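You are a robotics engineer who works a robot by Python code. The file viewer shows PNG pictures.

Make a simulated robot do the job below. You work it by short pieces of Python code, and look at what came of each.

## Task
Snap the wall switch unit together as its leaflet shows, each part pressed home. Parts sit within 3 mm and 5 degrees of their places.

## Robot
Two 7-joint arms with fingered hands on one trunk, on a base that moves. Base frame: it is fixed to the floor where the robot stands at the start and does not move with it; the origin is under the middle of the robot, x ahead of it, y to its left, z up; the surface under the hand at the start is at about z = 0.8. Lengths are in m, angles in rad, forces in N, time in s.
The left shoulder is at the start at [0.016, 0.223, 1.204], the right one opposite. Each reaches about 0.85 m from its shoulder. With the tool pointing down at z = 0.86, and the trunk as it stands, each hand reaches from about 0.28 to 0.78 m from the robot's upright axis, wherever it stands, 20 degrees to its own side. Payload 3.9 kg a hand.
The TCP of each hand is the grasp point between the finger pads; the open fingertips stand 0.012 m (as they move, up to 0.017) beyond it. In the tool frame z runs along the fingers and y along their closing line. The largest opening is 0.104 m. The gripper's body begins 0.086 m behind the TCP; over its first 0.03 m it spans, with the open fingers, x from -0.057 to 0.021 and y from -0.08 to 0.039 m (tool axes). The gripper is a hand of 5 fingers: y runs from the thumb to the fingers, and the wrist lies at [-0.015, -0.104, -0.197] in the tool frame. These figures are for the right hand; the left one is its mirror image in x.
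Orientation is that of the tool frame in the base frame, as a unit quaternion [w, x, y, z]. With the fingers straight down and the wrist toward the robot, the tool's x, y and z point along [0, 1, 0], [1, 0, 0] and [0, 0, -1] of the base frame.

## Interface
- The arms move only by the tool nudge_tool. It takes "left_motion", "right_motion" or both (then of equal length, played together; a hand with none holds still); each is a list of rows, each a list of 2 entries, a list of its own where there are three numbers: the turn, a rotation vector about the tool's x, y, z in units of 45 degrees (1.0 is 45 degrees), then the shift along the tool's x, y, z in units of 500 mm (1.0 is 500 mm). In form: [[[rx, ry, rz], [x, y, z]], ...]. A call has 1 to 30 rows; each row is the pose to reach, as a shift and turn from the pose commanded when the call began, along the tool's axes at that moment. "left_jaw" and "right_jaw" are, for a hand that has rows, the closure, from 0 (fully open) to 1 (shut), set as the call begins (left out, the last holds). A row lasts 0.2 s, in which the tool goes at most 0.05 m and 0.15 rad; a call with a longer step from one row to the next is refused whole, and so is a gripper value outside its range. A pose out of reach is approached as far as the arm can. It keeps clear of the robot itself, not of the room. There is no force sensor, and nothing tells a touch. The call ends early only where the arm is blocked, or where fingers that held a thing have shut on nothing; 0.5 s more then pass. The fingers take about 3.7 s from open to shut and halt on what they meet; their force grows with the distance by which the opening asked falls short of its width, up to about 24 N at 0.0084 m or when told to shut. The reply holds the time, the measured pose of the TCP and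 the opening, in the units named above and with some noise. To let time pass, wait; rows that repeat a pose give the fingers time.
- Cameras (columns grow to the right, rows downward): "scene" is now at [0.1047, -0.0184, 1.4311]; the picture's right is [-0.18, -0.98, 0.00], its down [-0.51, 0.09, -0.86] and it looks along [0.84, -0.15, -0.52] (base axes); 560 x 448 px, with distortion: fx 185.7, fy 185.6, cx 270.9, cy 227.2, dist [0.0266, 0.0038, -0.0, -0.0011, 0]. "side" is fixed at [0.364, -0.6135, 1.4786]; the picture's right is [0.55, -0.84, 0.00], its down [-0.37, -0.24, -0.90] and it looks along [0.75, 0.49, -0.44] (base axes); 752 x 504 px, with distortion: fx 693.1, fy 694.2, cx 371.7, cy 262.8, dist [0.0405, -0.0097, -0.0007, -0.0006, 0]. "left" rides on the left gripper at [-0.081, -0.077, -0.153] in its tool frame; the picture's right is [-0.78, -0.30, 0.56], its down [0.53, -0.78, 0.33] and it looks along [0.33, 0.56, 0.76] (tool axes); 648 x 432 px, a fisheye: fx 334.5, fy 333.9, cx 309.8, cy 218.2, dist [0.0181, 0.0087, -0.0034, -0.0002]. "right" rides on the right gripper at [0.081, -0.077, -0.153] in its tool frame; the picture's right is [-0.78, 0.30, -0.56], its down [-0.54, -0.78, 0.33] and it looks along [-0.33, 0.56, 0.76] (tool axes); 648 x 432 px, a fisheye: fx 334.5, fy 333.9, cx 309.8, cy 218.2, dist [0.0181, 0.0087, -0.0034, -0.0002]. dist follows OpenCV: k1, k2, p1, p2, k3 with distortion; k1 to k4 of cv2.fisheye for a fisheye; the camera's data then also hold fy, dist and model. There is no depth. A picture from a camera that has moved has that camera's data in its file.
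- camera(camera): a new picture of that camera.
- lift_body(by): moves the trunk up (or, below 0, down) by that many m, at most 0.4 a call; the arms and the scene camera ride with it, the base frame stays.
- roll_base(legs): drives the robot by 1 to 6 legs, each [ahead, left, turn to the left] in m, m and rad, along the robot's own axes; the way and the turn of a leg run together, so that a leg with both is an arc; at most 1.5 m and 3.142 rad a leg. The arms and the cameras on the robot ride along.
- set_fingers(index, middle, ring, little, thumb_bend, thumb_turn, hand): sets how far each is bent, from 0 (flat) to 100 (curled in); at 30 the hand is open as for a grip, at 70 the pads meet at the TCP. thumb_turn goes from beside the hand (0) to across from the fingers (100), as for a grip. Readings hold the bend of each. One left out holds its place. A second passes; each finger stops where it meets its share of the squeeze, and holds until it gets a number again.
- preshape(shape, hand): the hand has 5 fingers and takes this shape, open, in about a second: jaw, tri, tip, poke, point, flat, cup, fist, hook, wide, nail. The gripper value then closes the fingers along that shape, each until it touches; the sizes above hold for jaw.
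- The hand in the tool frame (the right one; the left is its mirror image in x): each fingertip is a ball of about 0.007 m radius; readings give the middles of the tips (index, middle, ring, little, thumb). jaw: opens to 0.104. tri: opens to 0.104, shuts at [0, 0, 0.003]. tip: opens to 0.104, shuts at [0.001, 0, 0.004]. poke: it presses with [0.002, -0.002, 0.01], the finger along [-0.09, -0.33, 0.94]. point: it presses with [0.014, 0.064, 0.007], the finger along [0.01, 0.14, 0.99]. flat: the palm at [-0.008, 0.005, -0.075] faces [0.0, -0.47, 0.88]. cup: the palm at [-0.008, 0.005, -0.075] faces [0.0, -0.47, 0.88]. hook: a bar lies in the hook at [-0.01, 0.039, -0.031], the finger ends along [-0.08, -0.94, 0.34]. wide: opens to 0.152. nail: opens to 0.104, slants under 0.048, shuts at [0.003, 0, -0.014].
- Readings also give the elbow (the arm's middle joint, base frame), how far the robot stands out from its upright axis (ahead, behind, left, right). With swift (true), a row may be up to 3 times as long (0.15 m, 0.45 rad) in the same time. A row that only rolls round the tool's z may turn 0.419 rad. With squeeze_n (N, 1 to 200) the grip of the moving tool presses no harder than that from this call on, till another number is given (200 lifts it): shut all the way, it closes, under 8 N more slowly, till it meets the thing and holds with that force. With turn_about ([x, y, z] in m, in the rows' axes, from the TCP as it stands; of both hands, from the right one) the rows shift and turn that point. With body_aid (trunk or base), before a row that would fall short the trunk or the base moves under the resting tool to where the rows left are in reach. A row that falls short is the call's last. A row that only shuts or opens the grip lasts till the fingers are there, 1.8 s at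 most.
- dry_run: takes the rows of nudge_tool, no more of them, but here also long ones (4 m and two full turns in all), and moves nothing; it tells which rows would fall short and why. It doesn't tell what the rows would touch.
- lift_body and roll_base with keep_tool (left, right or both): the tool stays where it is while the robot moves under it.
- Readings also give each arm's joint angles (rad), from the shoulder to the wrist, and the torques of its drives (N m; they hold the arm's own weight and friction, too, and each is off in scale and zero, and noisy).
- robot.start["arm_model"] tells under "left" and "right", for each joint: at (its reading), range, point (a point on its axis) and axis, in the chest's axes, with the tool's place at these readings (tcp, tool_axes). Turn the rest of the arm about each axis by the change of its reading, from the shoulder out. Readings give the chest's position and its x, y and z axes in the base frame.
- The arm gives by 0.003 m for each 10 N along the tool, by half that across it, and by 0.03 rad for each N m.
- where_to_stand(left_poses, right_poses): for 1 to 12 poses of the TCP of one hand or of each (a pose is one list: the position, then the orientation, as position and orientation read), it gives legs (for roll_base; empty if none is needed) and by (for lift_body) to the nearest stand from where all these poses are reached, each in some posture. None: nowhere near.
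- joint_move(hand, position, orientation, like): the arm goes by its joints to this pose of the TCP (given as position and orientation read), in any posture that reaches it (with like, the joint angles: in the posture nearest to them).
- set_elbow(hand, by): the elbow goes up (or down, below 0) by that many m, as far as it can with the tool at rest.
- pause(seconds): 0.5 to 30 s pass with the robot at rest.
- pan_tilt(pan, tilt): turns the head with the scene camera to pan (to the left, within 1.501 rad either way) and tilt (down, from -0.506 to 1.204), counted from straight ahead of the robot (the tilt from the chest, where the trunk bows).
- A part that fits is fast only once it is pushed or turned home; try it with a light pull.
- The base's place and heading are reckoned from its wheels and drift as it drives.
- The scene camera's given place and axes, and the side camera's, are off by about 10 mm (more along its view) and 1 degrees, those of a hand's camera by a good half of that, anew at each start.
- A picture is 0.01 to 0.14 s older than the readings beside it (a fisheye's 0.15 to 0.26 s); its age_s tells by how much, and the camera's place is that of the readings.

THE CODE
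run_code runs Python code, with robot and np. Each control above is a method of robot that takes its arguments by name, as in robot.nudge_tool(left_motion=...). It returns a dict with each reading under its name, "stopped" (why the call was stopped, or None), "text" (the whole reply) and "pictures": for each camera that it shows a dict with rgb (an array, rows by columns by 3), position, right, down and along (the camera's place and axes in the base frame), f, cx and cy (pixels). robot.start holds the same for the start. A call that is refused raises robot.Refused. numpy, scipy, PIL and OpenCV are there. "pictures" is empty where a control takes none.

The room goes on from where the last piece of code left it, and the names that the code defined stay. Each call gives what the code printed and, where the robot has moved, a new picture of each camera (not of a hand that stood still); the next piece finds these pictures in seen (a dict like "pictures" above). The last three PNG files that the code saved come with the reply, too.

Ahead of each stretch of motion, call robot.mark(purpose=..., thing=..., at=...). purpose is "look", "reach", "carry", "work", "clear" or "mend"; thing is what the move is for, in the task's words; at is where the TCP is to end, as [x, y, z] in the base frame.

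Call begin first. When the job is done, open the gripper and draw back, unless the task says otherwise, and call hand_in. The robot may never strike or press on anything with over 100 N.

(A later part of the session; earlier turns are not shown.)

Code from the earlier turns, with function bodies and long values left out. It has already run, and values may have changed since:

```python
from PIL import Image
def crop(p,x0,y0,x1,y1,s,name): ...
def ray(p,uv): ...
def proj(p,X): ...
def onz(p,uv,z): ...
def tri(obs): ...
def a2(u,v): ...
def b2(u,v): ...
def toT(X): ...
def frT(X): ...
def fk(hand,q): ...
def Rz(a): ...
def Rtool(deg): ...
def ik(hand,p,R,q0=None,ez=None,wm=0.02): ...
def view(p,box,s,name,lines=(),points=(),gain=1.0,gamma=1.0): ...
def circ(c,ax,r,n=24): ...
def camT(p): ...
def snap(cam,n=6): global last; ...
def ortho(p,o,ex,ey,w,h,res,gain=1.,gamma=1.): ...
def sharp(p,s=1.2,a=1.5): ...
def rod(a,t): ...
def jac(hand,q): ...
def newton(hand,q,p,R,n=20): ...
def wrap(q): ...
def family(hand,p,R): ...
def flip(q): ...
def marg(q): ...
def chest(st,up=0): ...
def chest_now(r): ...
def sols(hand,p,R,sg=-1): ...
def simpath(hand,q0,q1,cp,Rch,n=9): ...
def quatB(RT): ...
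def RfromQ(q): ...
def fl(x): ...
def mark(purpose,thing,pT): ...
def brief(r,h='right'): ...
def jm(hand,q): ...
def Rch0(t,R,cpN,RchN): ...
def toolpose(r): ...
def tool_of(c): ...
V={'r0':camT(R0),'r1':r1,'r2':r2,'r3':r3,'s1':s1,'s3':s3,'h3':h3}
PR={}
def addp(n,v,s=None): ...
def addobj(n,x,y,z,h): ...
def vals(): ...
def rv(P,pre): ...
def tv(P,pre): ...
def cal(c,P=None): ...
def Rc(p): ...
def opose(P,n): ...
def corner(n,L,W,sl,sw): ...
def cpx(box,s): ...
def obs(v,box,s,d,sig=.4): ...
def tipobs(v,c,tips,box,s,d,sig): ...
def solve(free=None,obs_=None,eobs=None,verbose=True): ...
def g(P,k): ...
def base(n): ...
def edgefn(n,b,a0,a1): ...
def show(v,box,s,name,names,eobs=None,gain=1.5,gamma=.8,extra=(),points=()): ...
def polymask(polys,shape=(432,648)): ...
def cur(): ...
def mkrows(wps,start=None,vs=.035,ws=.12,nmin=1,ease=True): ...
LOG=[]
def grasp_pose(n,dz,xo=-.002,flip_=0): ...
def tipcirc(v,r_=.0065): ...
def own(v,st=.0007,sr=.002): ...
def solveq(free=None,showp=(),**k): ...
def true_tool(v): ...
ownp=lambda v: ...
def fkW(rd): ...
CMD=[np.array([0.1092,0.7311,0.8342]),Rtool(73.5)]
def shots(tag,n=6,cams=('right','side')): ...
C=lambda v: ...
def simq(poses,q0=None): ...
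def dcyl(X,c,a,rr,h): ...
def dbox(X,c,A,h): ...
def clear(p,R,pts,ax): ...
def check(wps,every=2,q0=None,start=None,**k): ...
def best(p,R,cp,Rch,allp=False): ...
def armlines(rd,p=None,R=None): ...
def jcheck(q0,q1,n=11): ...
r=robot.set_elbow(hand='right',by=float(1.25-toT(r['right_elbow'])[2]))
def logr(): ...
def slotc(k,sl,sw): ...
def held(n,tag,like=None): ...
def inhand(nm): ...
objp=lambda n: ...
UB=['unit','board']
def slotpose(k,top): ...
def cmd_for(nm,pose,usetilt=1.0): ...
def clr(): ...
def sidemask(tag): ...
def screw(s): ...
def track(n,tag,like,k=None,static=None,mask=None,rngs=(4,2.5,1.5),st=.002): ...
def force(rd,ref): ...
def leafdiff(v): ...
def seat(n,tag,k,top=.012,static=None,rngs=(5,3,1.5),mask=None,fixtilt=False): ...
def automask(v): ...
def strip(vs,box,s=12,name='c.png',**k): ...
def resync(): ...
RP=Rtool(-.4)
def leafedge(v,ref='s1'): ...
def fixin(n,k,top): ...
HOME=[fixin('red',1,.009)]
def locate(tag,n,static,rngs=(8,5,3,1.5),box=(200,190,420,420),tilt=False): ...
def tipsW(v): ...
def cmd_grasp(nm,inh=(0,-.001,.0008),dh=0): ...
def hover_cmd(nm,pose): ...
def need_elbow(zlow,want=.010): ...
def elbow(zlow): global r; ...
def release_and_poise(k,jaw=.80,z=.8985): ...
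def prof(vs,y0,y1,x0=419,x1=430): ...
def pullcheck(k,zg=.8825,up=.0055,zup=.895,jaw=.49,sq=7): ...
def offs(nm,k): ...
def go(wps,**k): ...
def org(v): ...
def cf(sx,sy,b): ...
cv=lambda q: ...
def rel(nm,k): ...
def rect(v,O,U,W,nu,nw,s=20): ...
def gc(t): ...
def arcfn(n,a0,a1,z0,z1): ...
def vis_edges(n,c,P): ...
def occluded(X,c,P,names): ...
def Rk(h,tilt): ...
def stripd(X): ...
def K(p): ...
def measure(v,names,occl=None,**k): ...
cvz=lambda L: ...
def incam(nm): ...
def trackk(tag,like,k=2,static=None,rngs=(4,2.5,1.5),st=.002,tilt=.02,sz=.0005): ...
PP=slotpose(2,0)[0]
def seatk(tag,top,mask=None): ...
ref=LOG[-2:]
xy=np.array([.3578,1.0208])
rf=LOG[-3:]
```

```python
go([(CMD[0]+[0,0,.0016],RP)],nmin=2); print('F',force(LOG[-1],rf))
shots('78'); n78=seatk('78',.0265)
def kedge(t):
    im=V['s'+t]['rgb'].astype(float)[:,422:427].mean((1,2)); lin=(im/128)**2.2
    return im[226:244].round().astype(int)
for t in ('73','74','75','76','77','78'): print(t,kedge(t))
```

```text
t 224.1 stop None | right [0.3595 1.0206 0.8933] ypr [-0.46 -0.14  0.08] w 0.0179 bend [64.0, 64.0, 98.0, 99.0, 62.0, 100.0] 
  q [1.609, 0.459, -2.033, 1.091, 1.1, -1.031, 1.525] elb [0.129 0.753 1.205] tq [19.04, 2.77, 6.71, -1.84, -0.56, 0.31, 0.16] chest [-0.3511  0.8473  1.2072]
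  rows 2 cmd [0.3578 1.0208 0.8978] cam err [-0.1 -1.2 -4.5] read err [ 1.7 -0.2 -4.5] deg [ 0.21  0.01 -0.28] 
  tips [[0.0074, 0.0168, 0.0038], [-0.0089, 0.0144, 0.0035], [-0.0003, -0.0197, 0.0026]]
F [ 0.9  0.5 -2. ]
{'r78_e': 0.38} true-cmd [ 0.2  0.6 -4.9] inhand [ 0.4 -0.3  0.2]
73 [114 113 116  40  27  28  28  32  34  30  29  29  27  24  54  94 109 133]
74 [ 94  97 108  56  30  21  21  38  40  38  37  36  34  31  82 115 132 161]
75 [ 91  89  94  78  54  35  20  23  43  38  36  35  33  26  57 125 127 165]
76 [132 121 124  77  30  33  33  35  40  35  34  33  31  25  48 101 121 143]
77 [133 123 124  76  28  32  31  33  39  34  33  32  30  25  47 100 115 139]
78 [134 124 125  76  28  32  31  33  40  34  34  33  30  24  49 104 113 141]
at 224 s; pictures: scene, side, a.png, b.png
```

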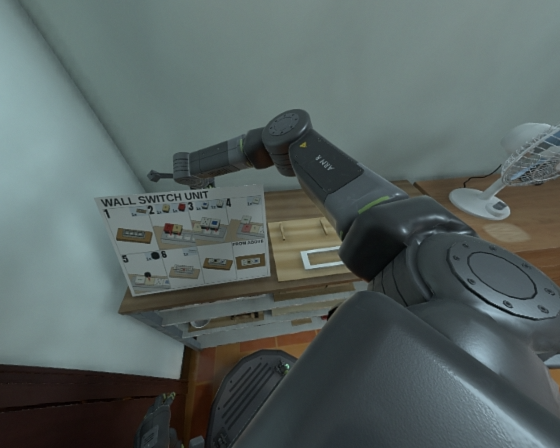

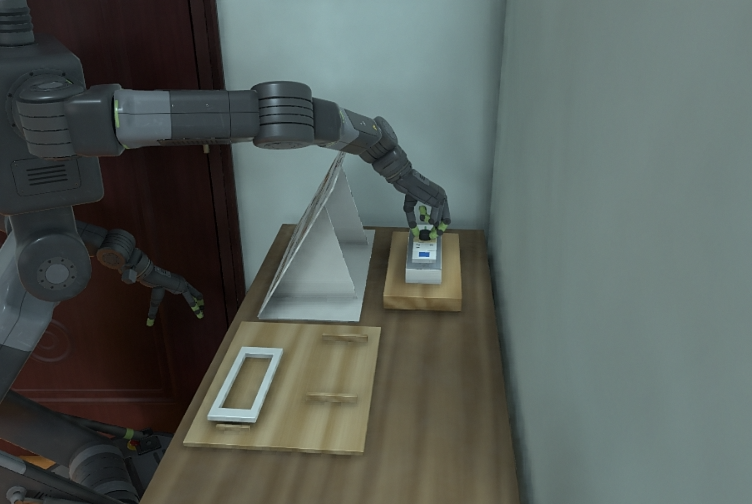

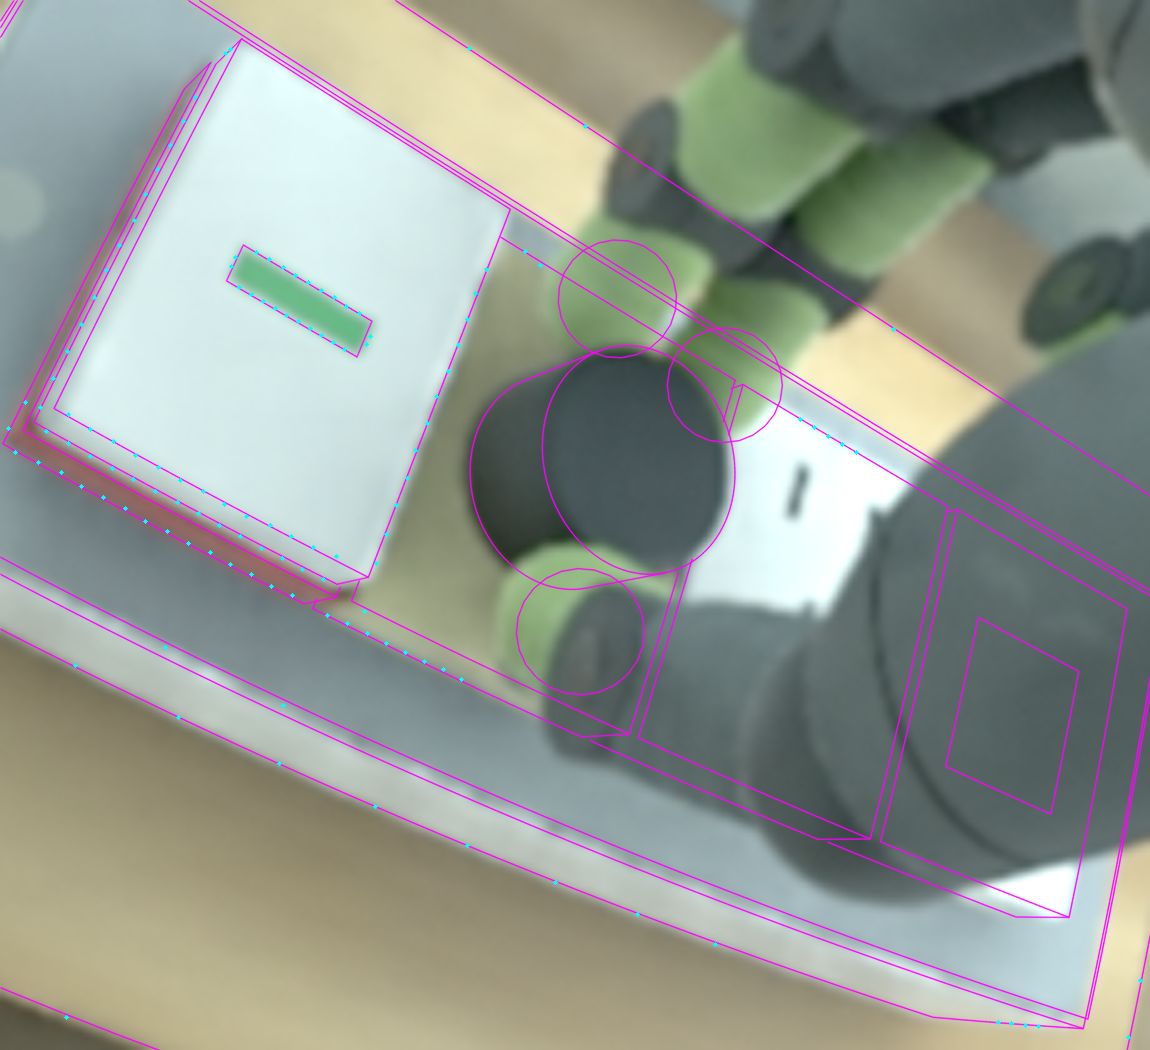

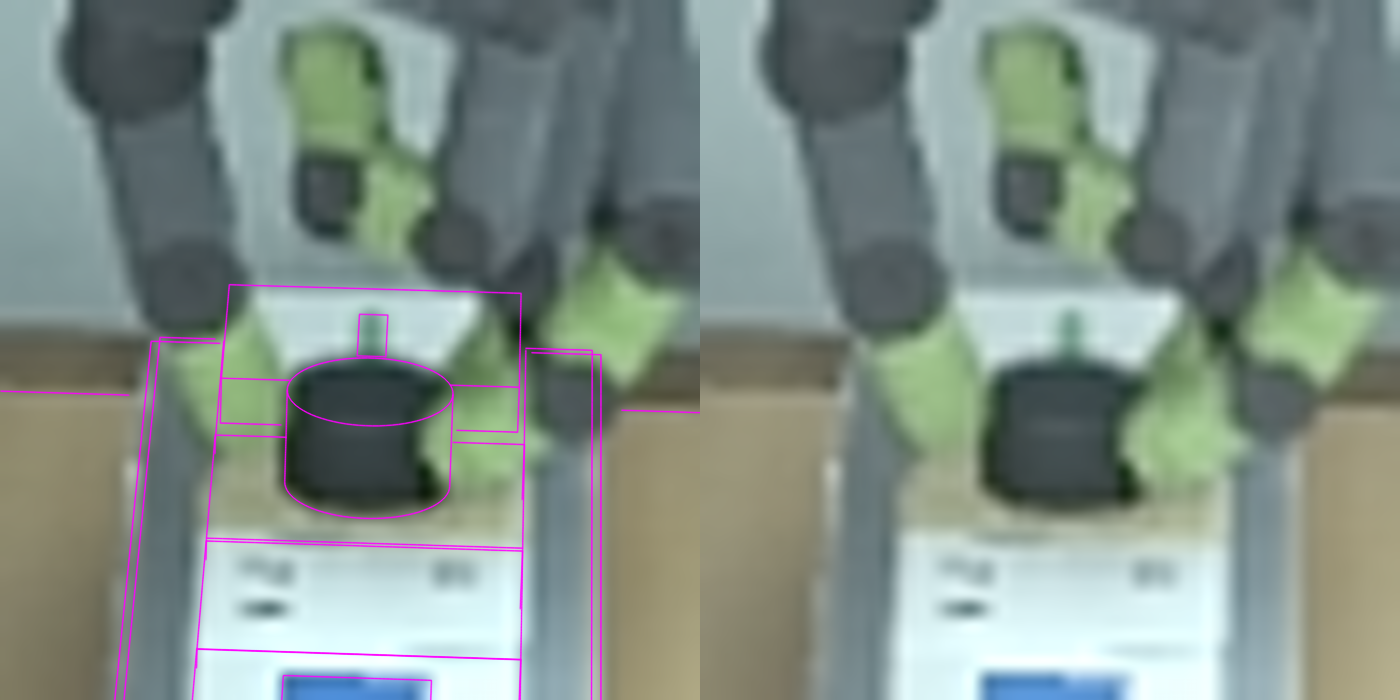

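```python
HOME.remove('spin'); addobj('knob@home',*slotpose(2,.0262)[0],0); HOME.append('knob@home')
vs_=['r26','r27','r28','r43','r44','r45','s78','s3','r34','r3','r2','r1']
vs_=[v for v in vs_ if v in V and (v[0]=='s' or f'o{v}_t0' in PR)]; print(vs_)
addp('FT2',.007,.003)
for rng in (3,2,1.5):
    E=sum([measure(v,['mat','fr'] if v[0]=='r' else ['fr'],rng=rng) for v in vs_[:7]],[])
    det,_=solve(objp('fr')+['FL','FW','FIL','FIW','FRT']+sum([ownp(v) for v in vs_[:6]],[]),[],E,verbose=False)
P=vals(); print({a:round(float(np.sqrt((e**2).mean())),2) for a,e in det.items()}); print({k:round(P[k],4) for k in objp('fr')+['FL','FW','FIL','FIW','FRT']})
show('r44',(0,60,360,400),4,'a.png',['fr','mat'],eobs=E,gain=1.5)
a=show('s78',(195,335,300,440),8,None,['fr'],eobs=E,gain=1.1); b=view(V['s78'],(195,335,300,440),8,None,gain=1.3,gamma=.7)
Image.fromarray(np.hstack([a,b])).save('b.png')
show('r27',(40,0,280,320),4,'c.png',['fr','mat'],eobs=E,gain=1.5)
```

```text
['r26', 'r27', 'r28', 'r43', 'r44', 'r45', 's78', 's3', 'r34', 'r3', 'r2', 'r1']
{'r27_e': 0.31, 'r43_e': 0.21, 's78_e': 0.19, 'r44_e': 0.25, 'r28_e': 0.36, 'r26_e': 0.26, 'r45_e': 0.24}
{'fr_x': 0.0818, 'fr_y': 0.5895, 'fr_z': 0.82, 'fr_h': 1.5598, 'fr_p': 0.0427, 'fr_q': 0.0033, 'FL': 0.1955, 'FW': 0.0716, 'FIL': 0.1537, 'FIW': 0.0488, 'FRT': 0.0067}
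at 224 s; pictures: a.png, b.png, c.png
```

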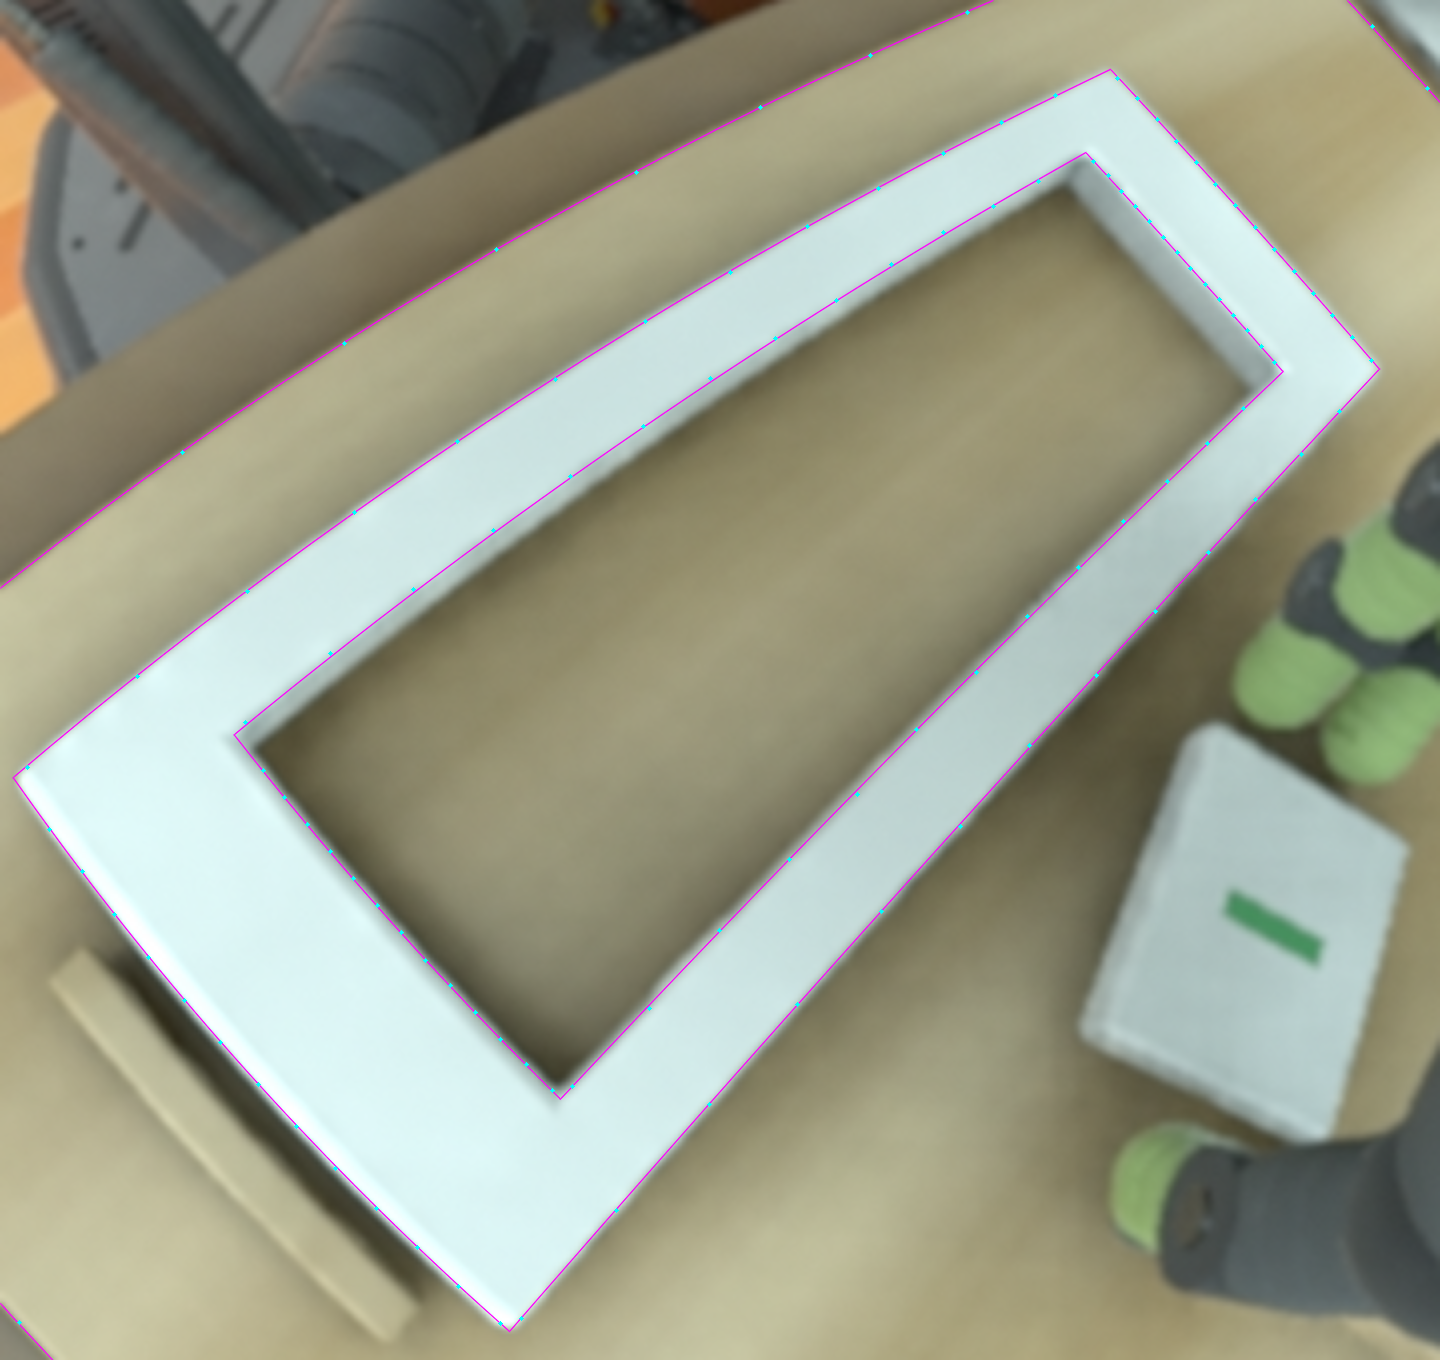

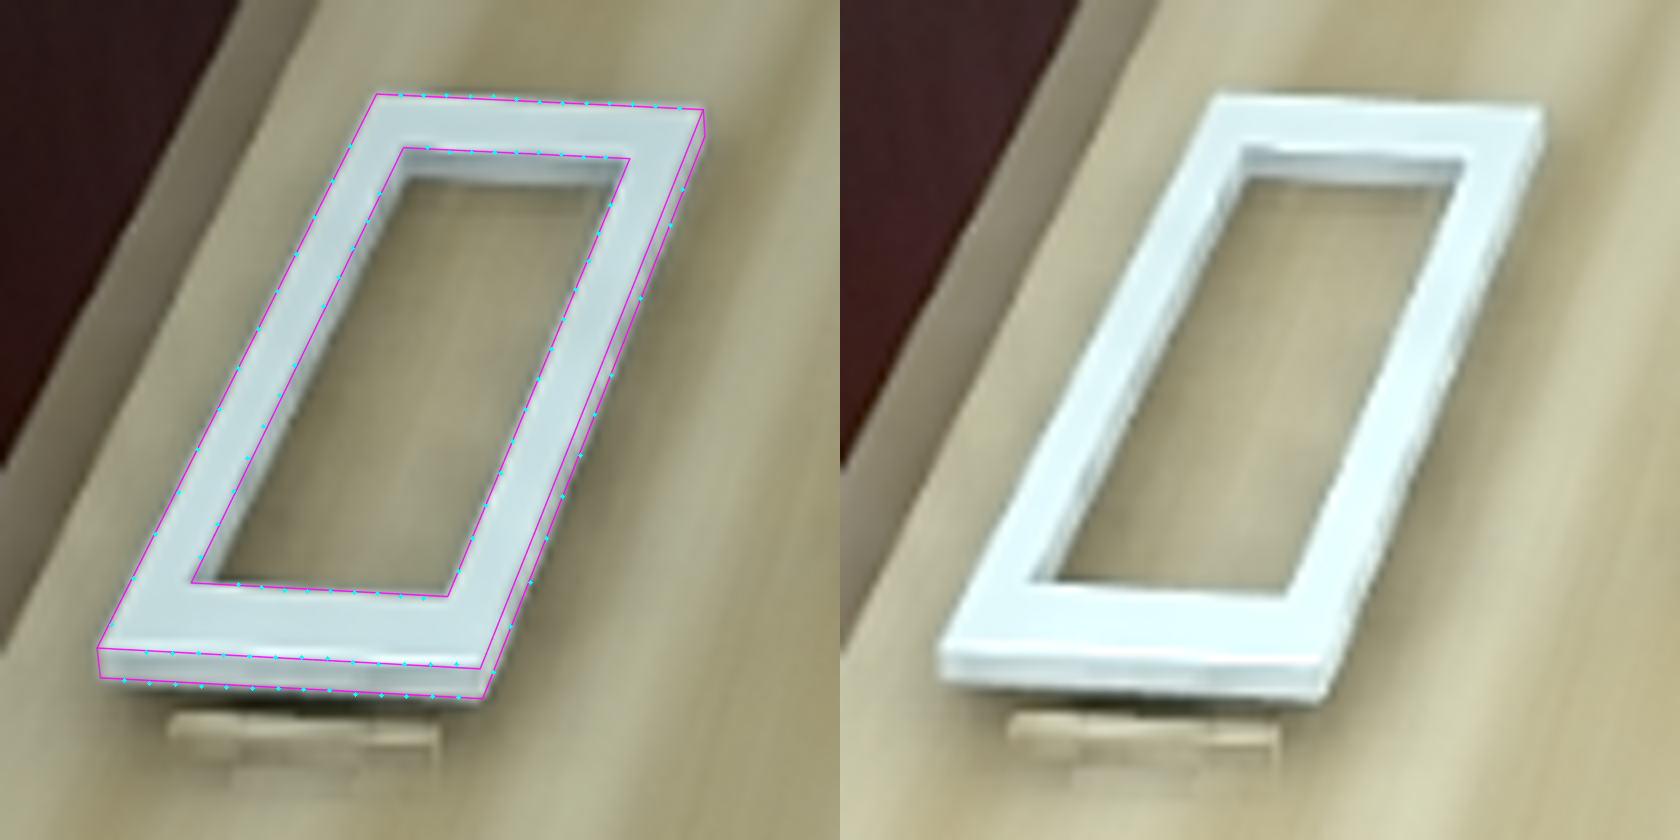

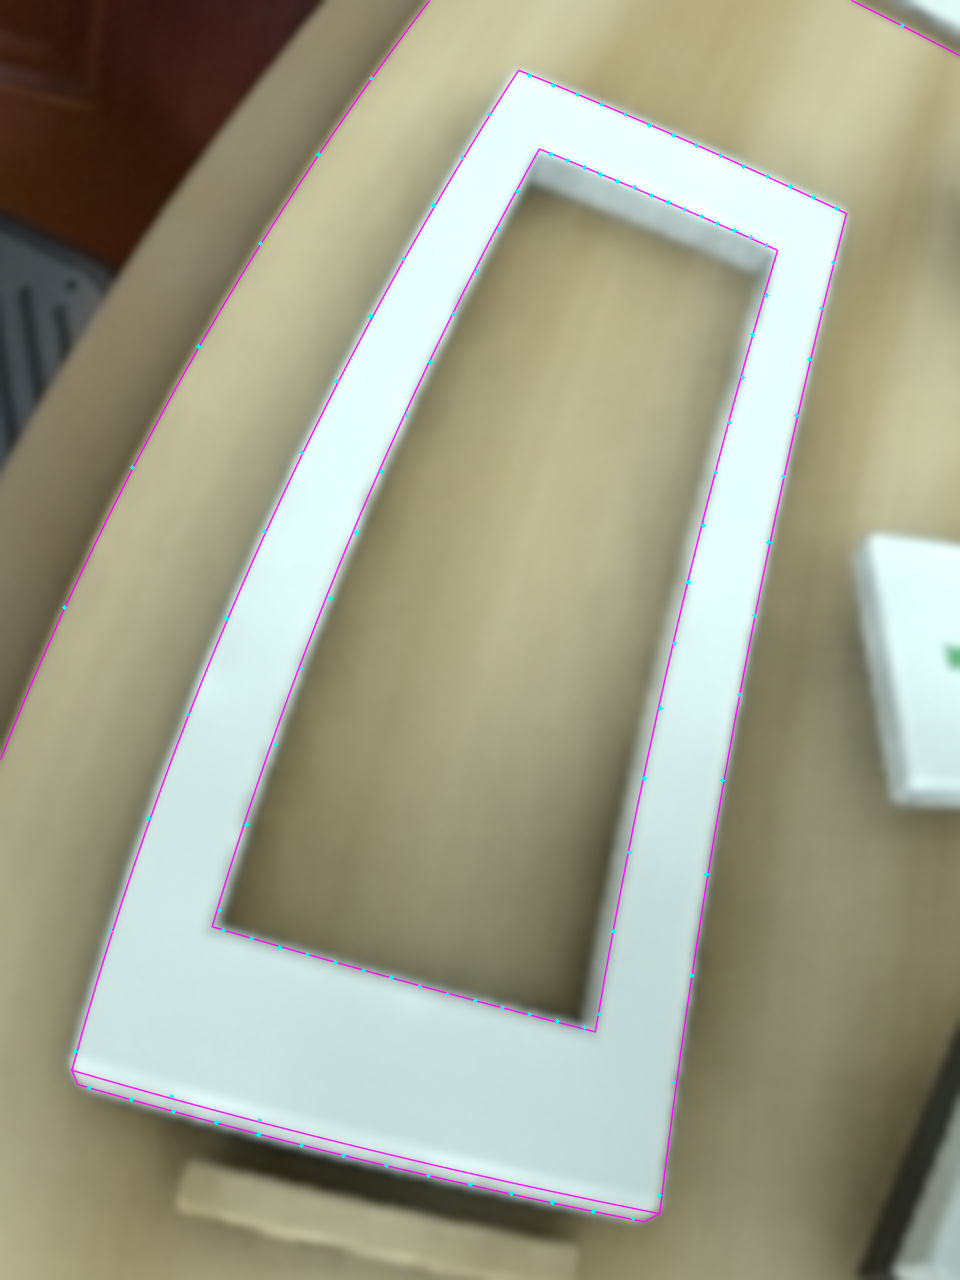

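```python
P=vals(); FP,FR=opose(P,'fr')
RF=Rk(np.degrees(P['fr_h'])-90,-2.4); print(RF.T@FR)
pf=FP-RF@[0,-.001,.0003]; pfh=pf+[0,0,.026]
W=[(np.r_[CMD[0][:2]+[.002,0],.925],RP),([.378,.98,.945],RP),([.382,.88,.945],RP),([.372,.74,.935],RP),([.29,.63,.91],RP),([.17,.595,.89],RF),(pfh+[.012,0,.022],RF),(pfh,RF)]
check(W+[(pf,RF)],every=1,vs=.045,ws=.14)
rows,_=mkrows(W+[(pf,RF)],start=CMD,vs=.045,ws=.14); d=robot.dry_run(right_motion=rows); print(d['text'])
```

```text
[[ 1.      0.      0.0008]
 [ 0.     -1.      0.0033]
 [ 0.0008 -0.0033 -1.    ]]
0 [0.359 1.021 0.921] 0 [ 1.65  0.47 -2.02  1.1   1.13 -1.07  1.49] m 0.54 elb [0.13 0.75 1.22] (np.float64(0.037), 'wrist') True
1 [0.375 0.991 0.944] 0 [ 1.7   0.55 -2.02  1.14  1.15 -1.07  1.43] m 0.55 elb [0.13 0.72 1.23] (np.float64(0.061), 'elb') True
2 [0.38  0.949 0.945] 0 [ 1.72  0.67 -2.04  1.25  1.12 -1.05  1.42] m 0.53 elb [0.13 0.68 1.23] (np.float64(0.065), 'elb') True
3 [0.382 0.906 0.945] 0 [ 1.75  0.79 -2.06  1.35  1.09 -1.03  1.41] m 0.51 elb [0.13 0.64 1.24] (np.float64(0.066), 'fore') True
4 [0.382 0.862 0.945] 0 [ 1.78  0.9  -2.08  1.43  1.07 -1.01  1.39] m 0.49 elb [0.12 0.61 1.24] (np.float64(0.065), 'wrist') True
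5 [0.38  0.819 0.943] 0 [ 1.8   1.02 -2.1   1.5   1.04 -0.99  1.35] m 0.47 elb [0.11 0.57 1.24] (np.float64(0.066), 'wrist') True
6 [0.376 0.777 0.939] 0 [ 1.82  1.13 -2.12  1.56  1.02 -0.96  1.3 ] m 0.45 elb [0.1  0.53 1.23] (np.float64(0.072), 'wrist') True
7 [0.371 0.734 0.934] 0 [ 1.84  1.25 -2.13  1.61  1.   -0.94  1.24] m 0.43 elb [0.08 0.5  1.23] (np.float64(0.066), 'cam') True
8 [0.354 0.695 0.928] 0 [ 1.86  1.38 -2.15  1.68  0.96 -0.92  1.2 ] m 0.42 elb [0.05 0.47 1.22] (np.float64(0.053), 'cam') True
9 [0.328 0.661 0.92 ] 0 [ 1.88  1.51 -2.16  1.78  0.9  -0.93  1.17] m 0.41 elb [0.02 0.44 1.21] (np.float64(0.05), 'cam') True
10 [0.296 0.634 0.911] 0 [ 1.88  1.66 -2.16  1.89  0.85 -0.94  1.15] m 0.4 elb [-0.01  0.41  1.19] (np.float64(0.061), 'cam') True
11 [0.258 0.616 0.904] 0 [ 1.87  1.79 -2.16  2.01  0.77 -0.97  1.14] m 0.41 elb [-0.05  0.39  1.18] (np.float64(0.078), 'cam') True
12 [0.217 0.603 0.898] -1 [ 1.85  1.91 -2.16  2.14  0.69 -1.01  1.15] m 0.37 elb [-0.08  0.38  1.17] (np.float64(0.096), 'cam') True
13 [0.175 0.596 0.891] -1 [ 1.81  2.02 -2.18  2.27  0.6  -1.03  1.17] m 0.25 elb [-0.12  0.37  1.17] (np.float64(0.116), 'cam') True
14 [0.133 0.592 0.883] -1 [ 1.78  2.13 -2.22  2.37  0.5  -1.03  1.19] m 0.14 elb [-0.16  0.36  1.17] (np.float64(0.139), 'cam') True
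15 [0.093 0.59  0.867] -1 [ 1.75  2.23 -2.32  2.45  0.36 -1.01  1.23] m 0.06 elb [-0.19  0.36  1.16] (np.float64(0.159), 'cam') True
16 [0.083 0.59  0.838] -1 [ 1.8   2.23 -2.47  2.41  0.22 -0.97  1.29] m 0.1 elb [-0.19  0.36  1.15] (np.float64(0.155), 'cam') True
17 [0.083 0.59  0.82 ] -1 [ 1.84  2.22 -2.55  2.37  0.17 -0.95  1.32] m 0.01 elb [-0.19  0.36  1.14] (np.float64(0.148), 'cam') True
every row is in reach
right fingertips at the last pose, as now bent (base frame): [[1.028, 0.036, 0.812], [1.012, 0.03, 0.813], [0.991, 0.042, 0.877], [0.98, 0.038, 0.884], [1.005, 0.065, 0.813]]
at 224 s; pictures: scene, side
```

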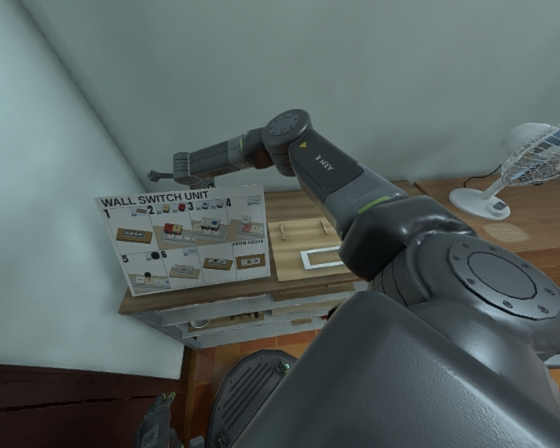

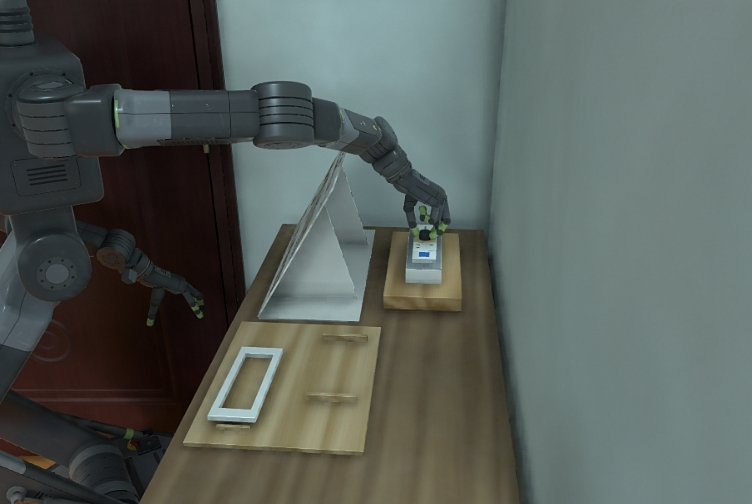

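```python
print([onz(C('s78'),q_,.80) for q_ in ([488,240],[505,380],[520,490])])
back=min(onz(C('s78'),q_,.80)[0,0] for q_ in ([488,240],[505,380])); assert back>.465
mark('clear','knob',np.r_[CMD[0][:2],.925])
go([(CMD[0]+[0,0,-.001],CMD[1])],jaw=.68,sq=200)
pfh=pf+[0,0,.025]
W=[(np.r_[CMD[0][:2]+[.002,0],.925],RP),([.372,.98,.945],RP),([.374,.88,.945],RP),([.368,.73,.93],RP),([.29,.63,.90],RP),([.17,.595,.872],RF),(pfh+[.015,0,.008],RF),(pfh,RF)]
mark('reach','cover frame',pf)
go(W,vs=.045,ws=.14,jaw=.19)
shots('79'); print(kedge('79'),gc('79'))
n79=locate('79','fr',['mat'],rngs=(6,4,3,1.5),box=(130,130,450,432),tilt=True)
```

```text
[array([[0.5054, 1.1893, 0.8   ]]), array([[0.4954, 0.6442, 0.8   ]]), array([[0.4929, 0.4022, 0.8   ]])]
t 225.6 stop None | right [0.3598 1.0204 0.8935] ypr [-0.46 -0.17  0.19] w 0.0315 bend [58.0, 57.0, 95.0, 96.0, 59.0, 100.0] 
  q [1.607, 0.459, -2.033, 1.089, 1.1, -1.031, 1.525] elb [0.129 0.753 1.205] tq [18.29, 2.54, 6.22, -1.93, -0.53, 0.32, 0.17] chest [-0.3513  0.8473  1.2072]
  rows 1 cmd [0.3578 1.0208 0.8968] cam err [ 0.2 -1.4 -3.3] read err [ 2.  -0.4 -3.3] deg [ 0.23 -0.03 -0.3 ] 
  tips [[0.0082, 0.023, 0.004], [-0.0081, 0.0242, 0.0038], [0.0, -0.0252, 0.0033]]
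t 230.2 stop None | right [0.0847 0.5865 0.8419] ypr [-0.35 -0.24 -2.31] w 0.0837 bend [38.0, 38.0, 95.0, 96.0, 38.0, 99.0] 
  q [1.66, 2.159, -2.374, 2.428, 0.216, -0.948, 1.401] elb [-0.172  0.362  1.176] tq [-3.57, 1.55, 5.73, 2.52, -0.4, 0.45, 0.14] chest [-0.3523  0.8444  1.2052]
  rows 17 cmd [0.0828 0.5895 0.8453] cam err [ 0.4 -1.2 -3.3] read err [ 1.8 -3.  -3.4] deg [ 0.   -0.03  0.2 ] 
  tips [[0.0085, 0.049, 0.0041], [-0.0083, 0.0493, 0.0036], [-0.0004, -0.0509, 0.0031]]
[166 154 157  97  38  43  44  44  43  39  38  37  34  28  60 129 145 183] [425.3  226.79]
{'r79_e': 0.29} true-cmd [ 0.7 -2.  -2.7] fr@79 [0.082  0.5893 0.8201] 89.16 was [0.0818 0.5895 0.82  ] 89.37 inhand [ 2.7 -1.6 22.5]
at 230 s; pictures: scene, right, side, a.png, b.png
```

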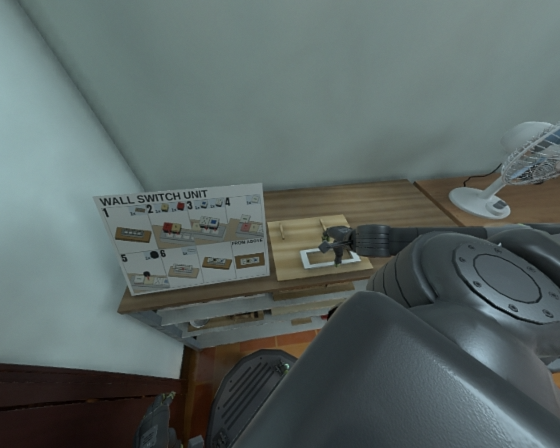

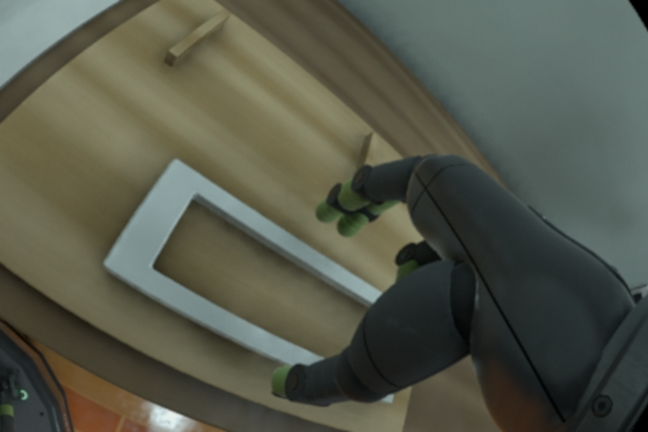

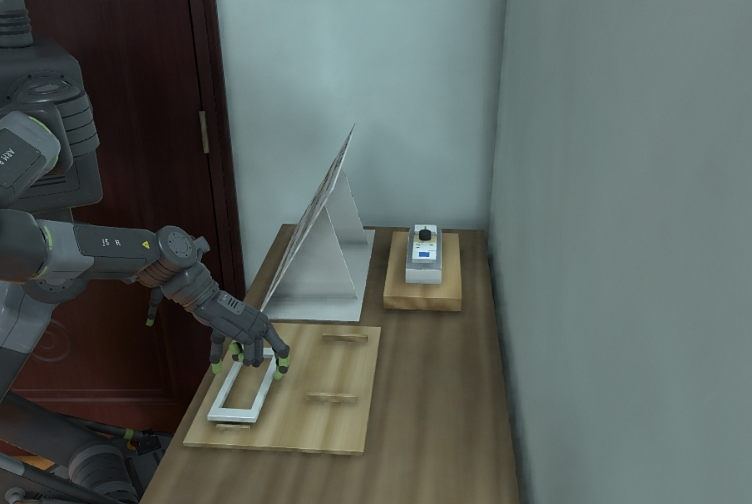

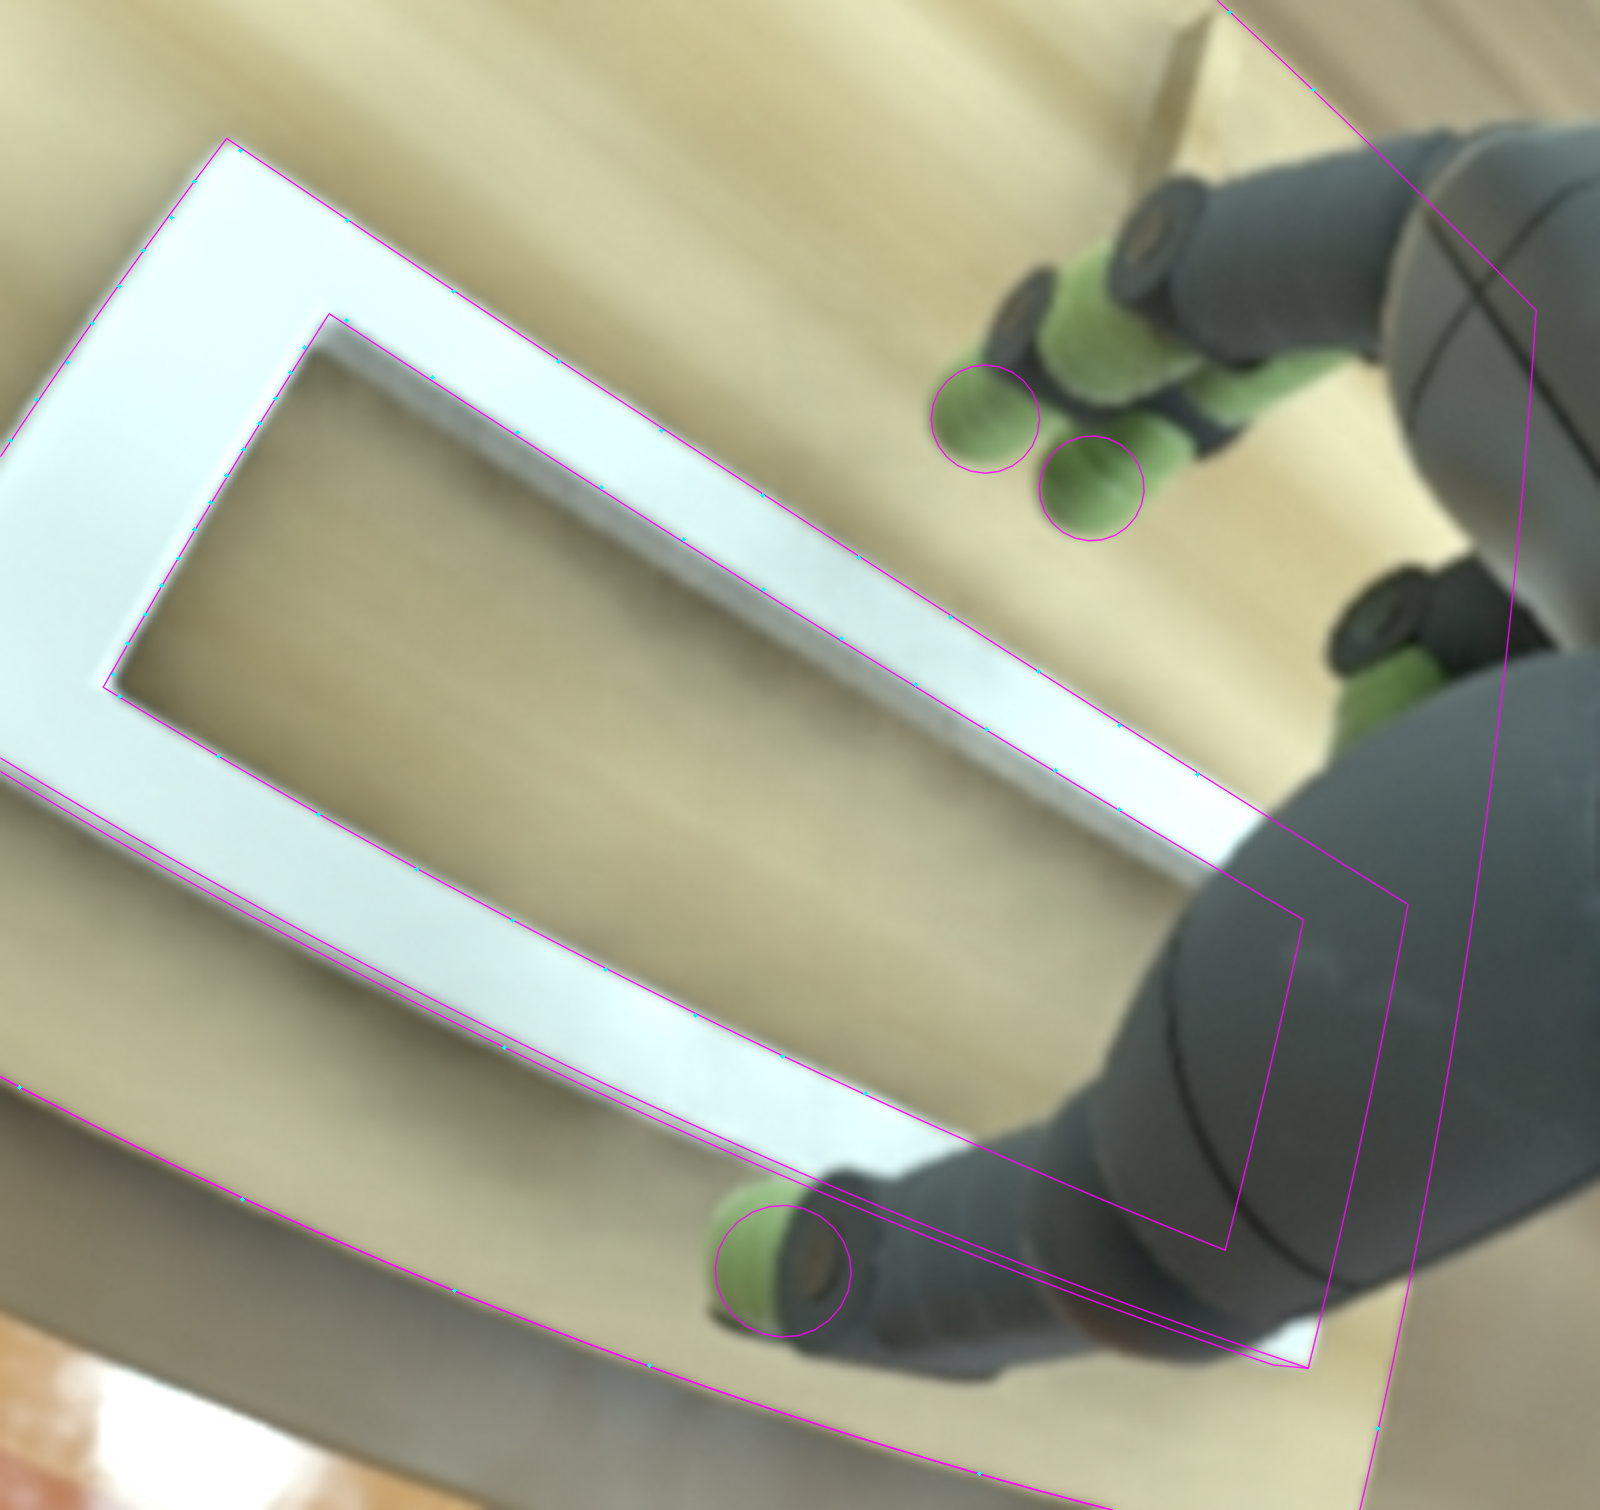

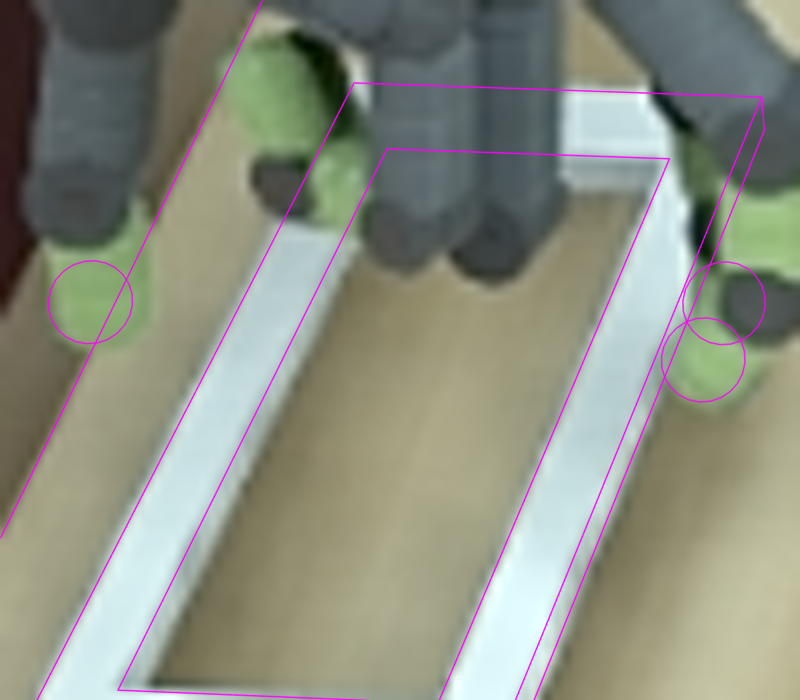

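```python
P=vals(); FP=opose(P,n79)[0]; RF=Rk(np.degrees(P[n79+'_h'])-90,-2.4)
pg=FP-RF@[0,-.001,.0008]-[.0007,-.0016,-.0027]; print(pg)
go([(pg,RF)],nmin=4)
addp('FRT',.0078,.001)
shots('80'); n80=locate('80','fr',['mat'],rngs=(6,4,3,1.5),box=(130,130,450,432),tilt=True); print(force(LOG[-1],LOG[-2]))
Image.fromarray(np.hstack([view(V['s'+t],(404,216,448,266),12,None,gain=1.3,gamma=.8) for t in ('67','80')])).save('c.png')
```

```text
[0.0823 0.5909 0.8236]
t 231.4 stop None | right [0.0823 0.5884 0.8202] ypr [-1.04 -0.23 -2.31] w 0.0837 bend [38.0, 38.0, 95.0, 96.0, 38.0, 99.0] 
  q [1.653, 2.075, -2.482, 2.381, 0.086, -0.941, 1.564] elb [-0.14   0.362  1.182] tq [-2.8, 1.43, 5.09, 2.59, -0.45, 0.17, 0.17] chest [-0.3533  0.8439  1.2054]
  rows 4 cmd [0.0823 0.5909 0.8236] cam err [-0.7  0.2 -3.4] read err [-0.  -2.4 -3.4] deg [ 0.11 -0.07 -0.26] 
  tips [[0.0085, 0.049, 0.0041], [-0.0083, 0.0493, 0.0036], [-0.0004, -0.0509, 0.0031]]
{'r80_e': 0.38} true-cmd [-0.  -0.9 -3.1] fr@80 [0.0819 0.5894 0.8201] 89.08 was [0.0818 0.5895 0.82  ] 89.37 inhand [-0.6 -0.3  0.3]
[ 0.6  0.8 -0.7]
at 231 s; pictures: scene, right, side, a.png, b.png, c.png
```

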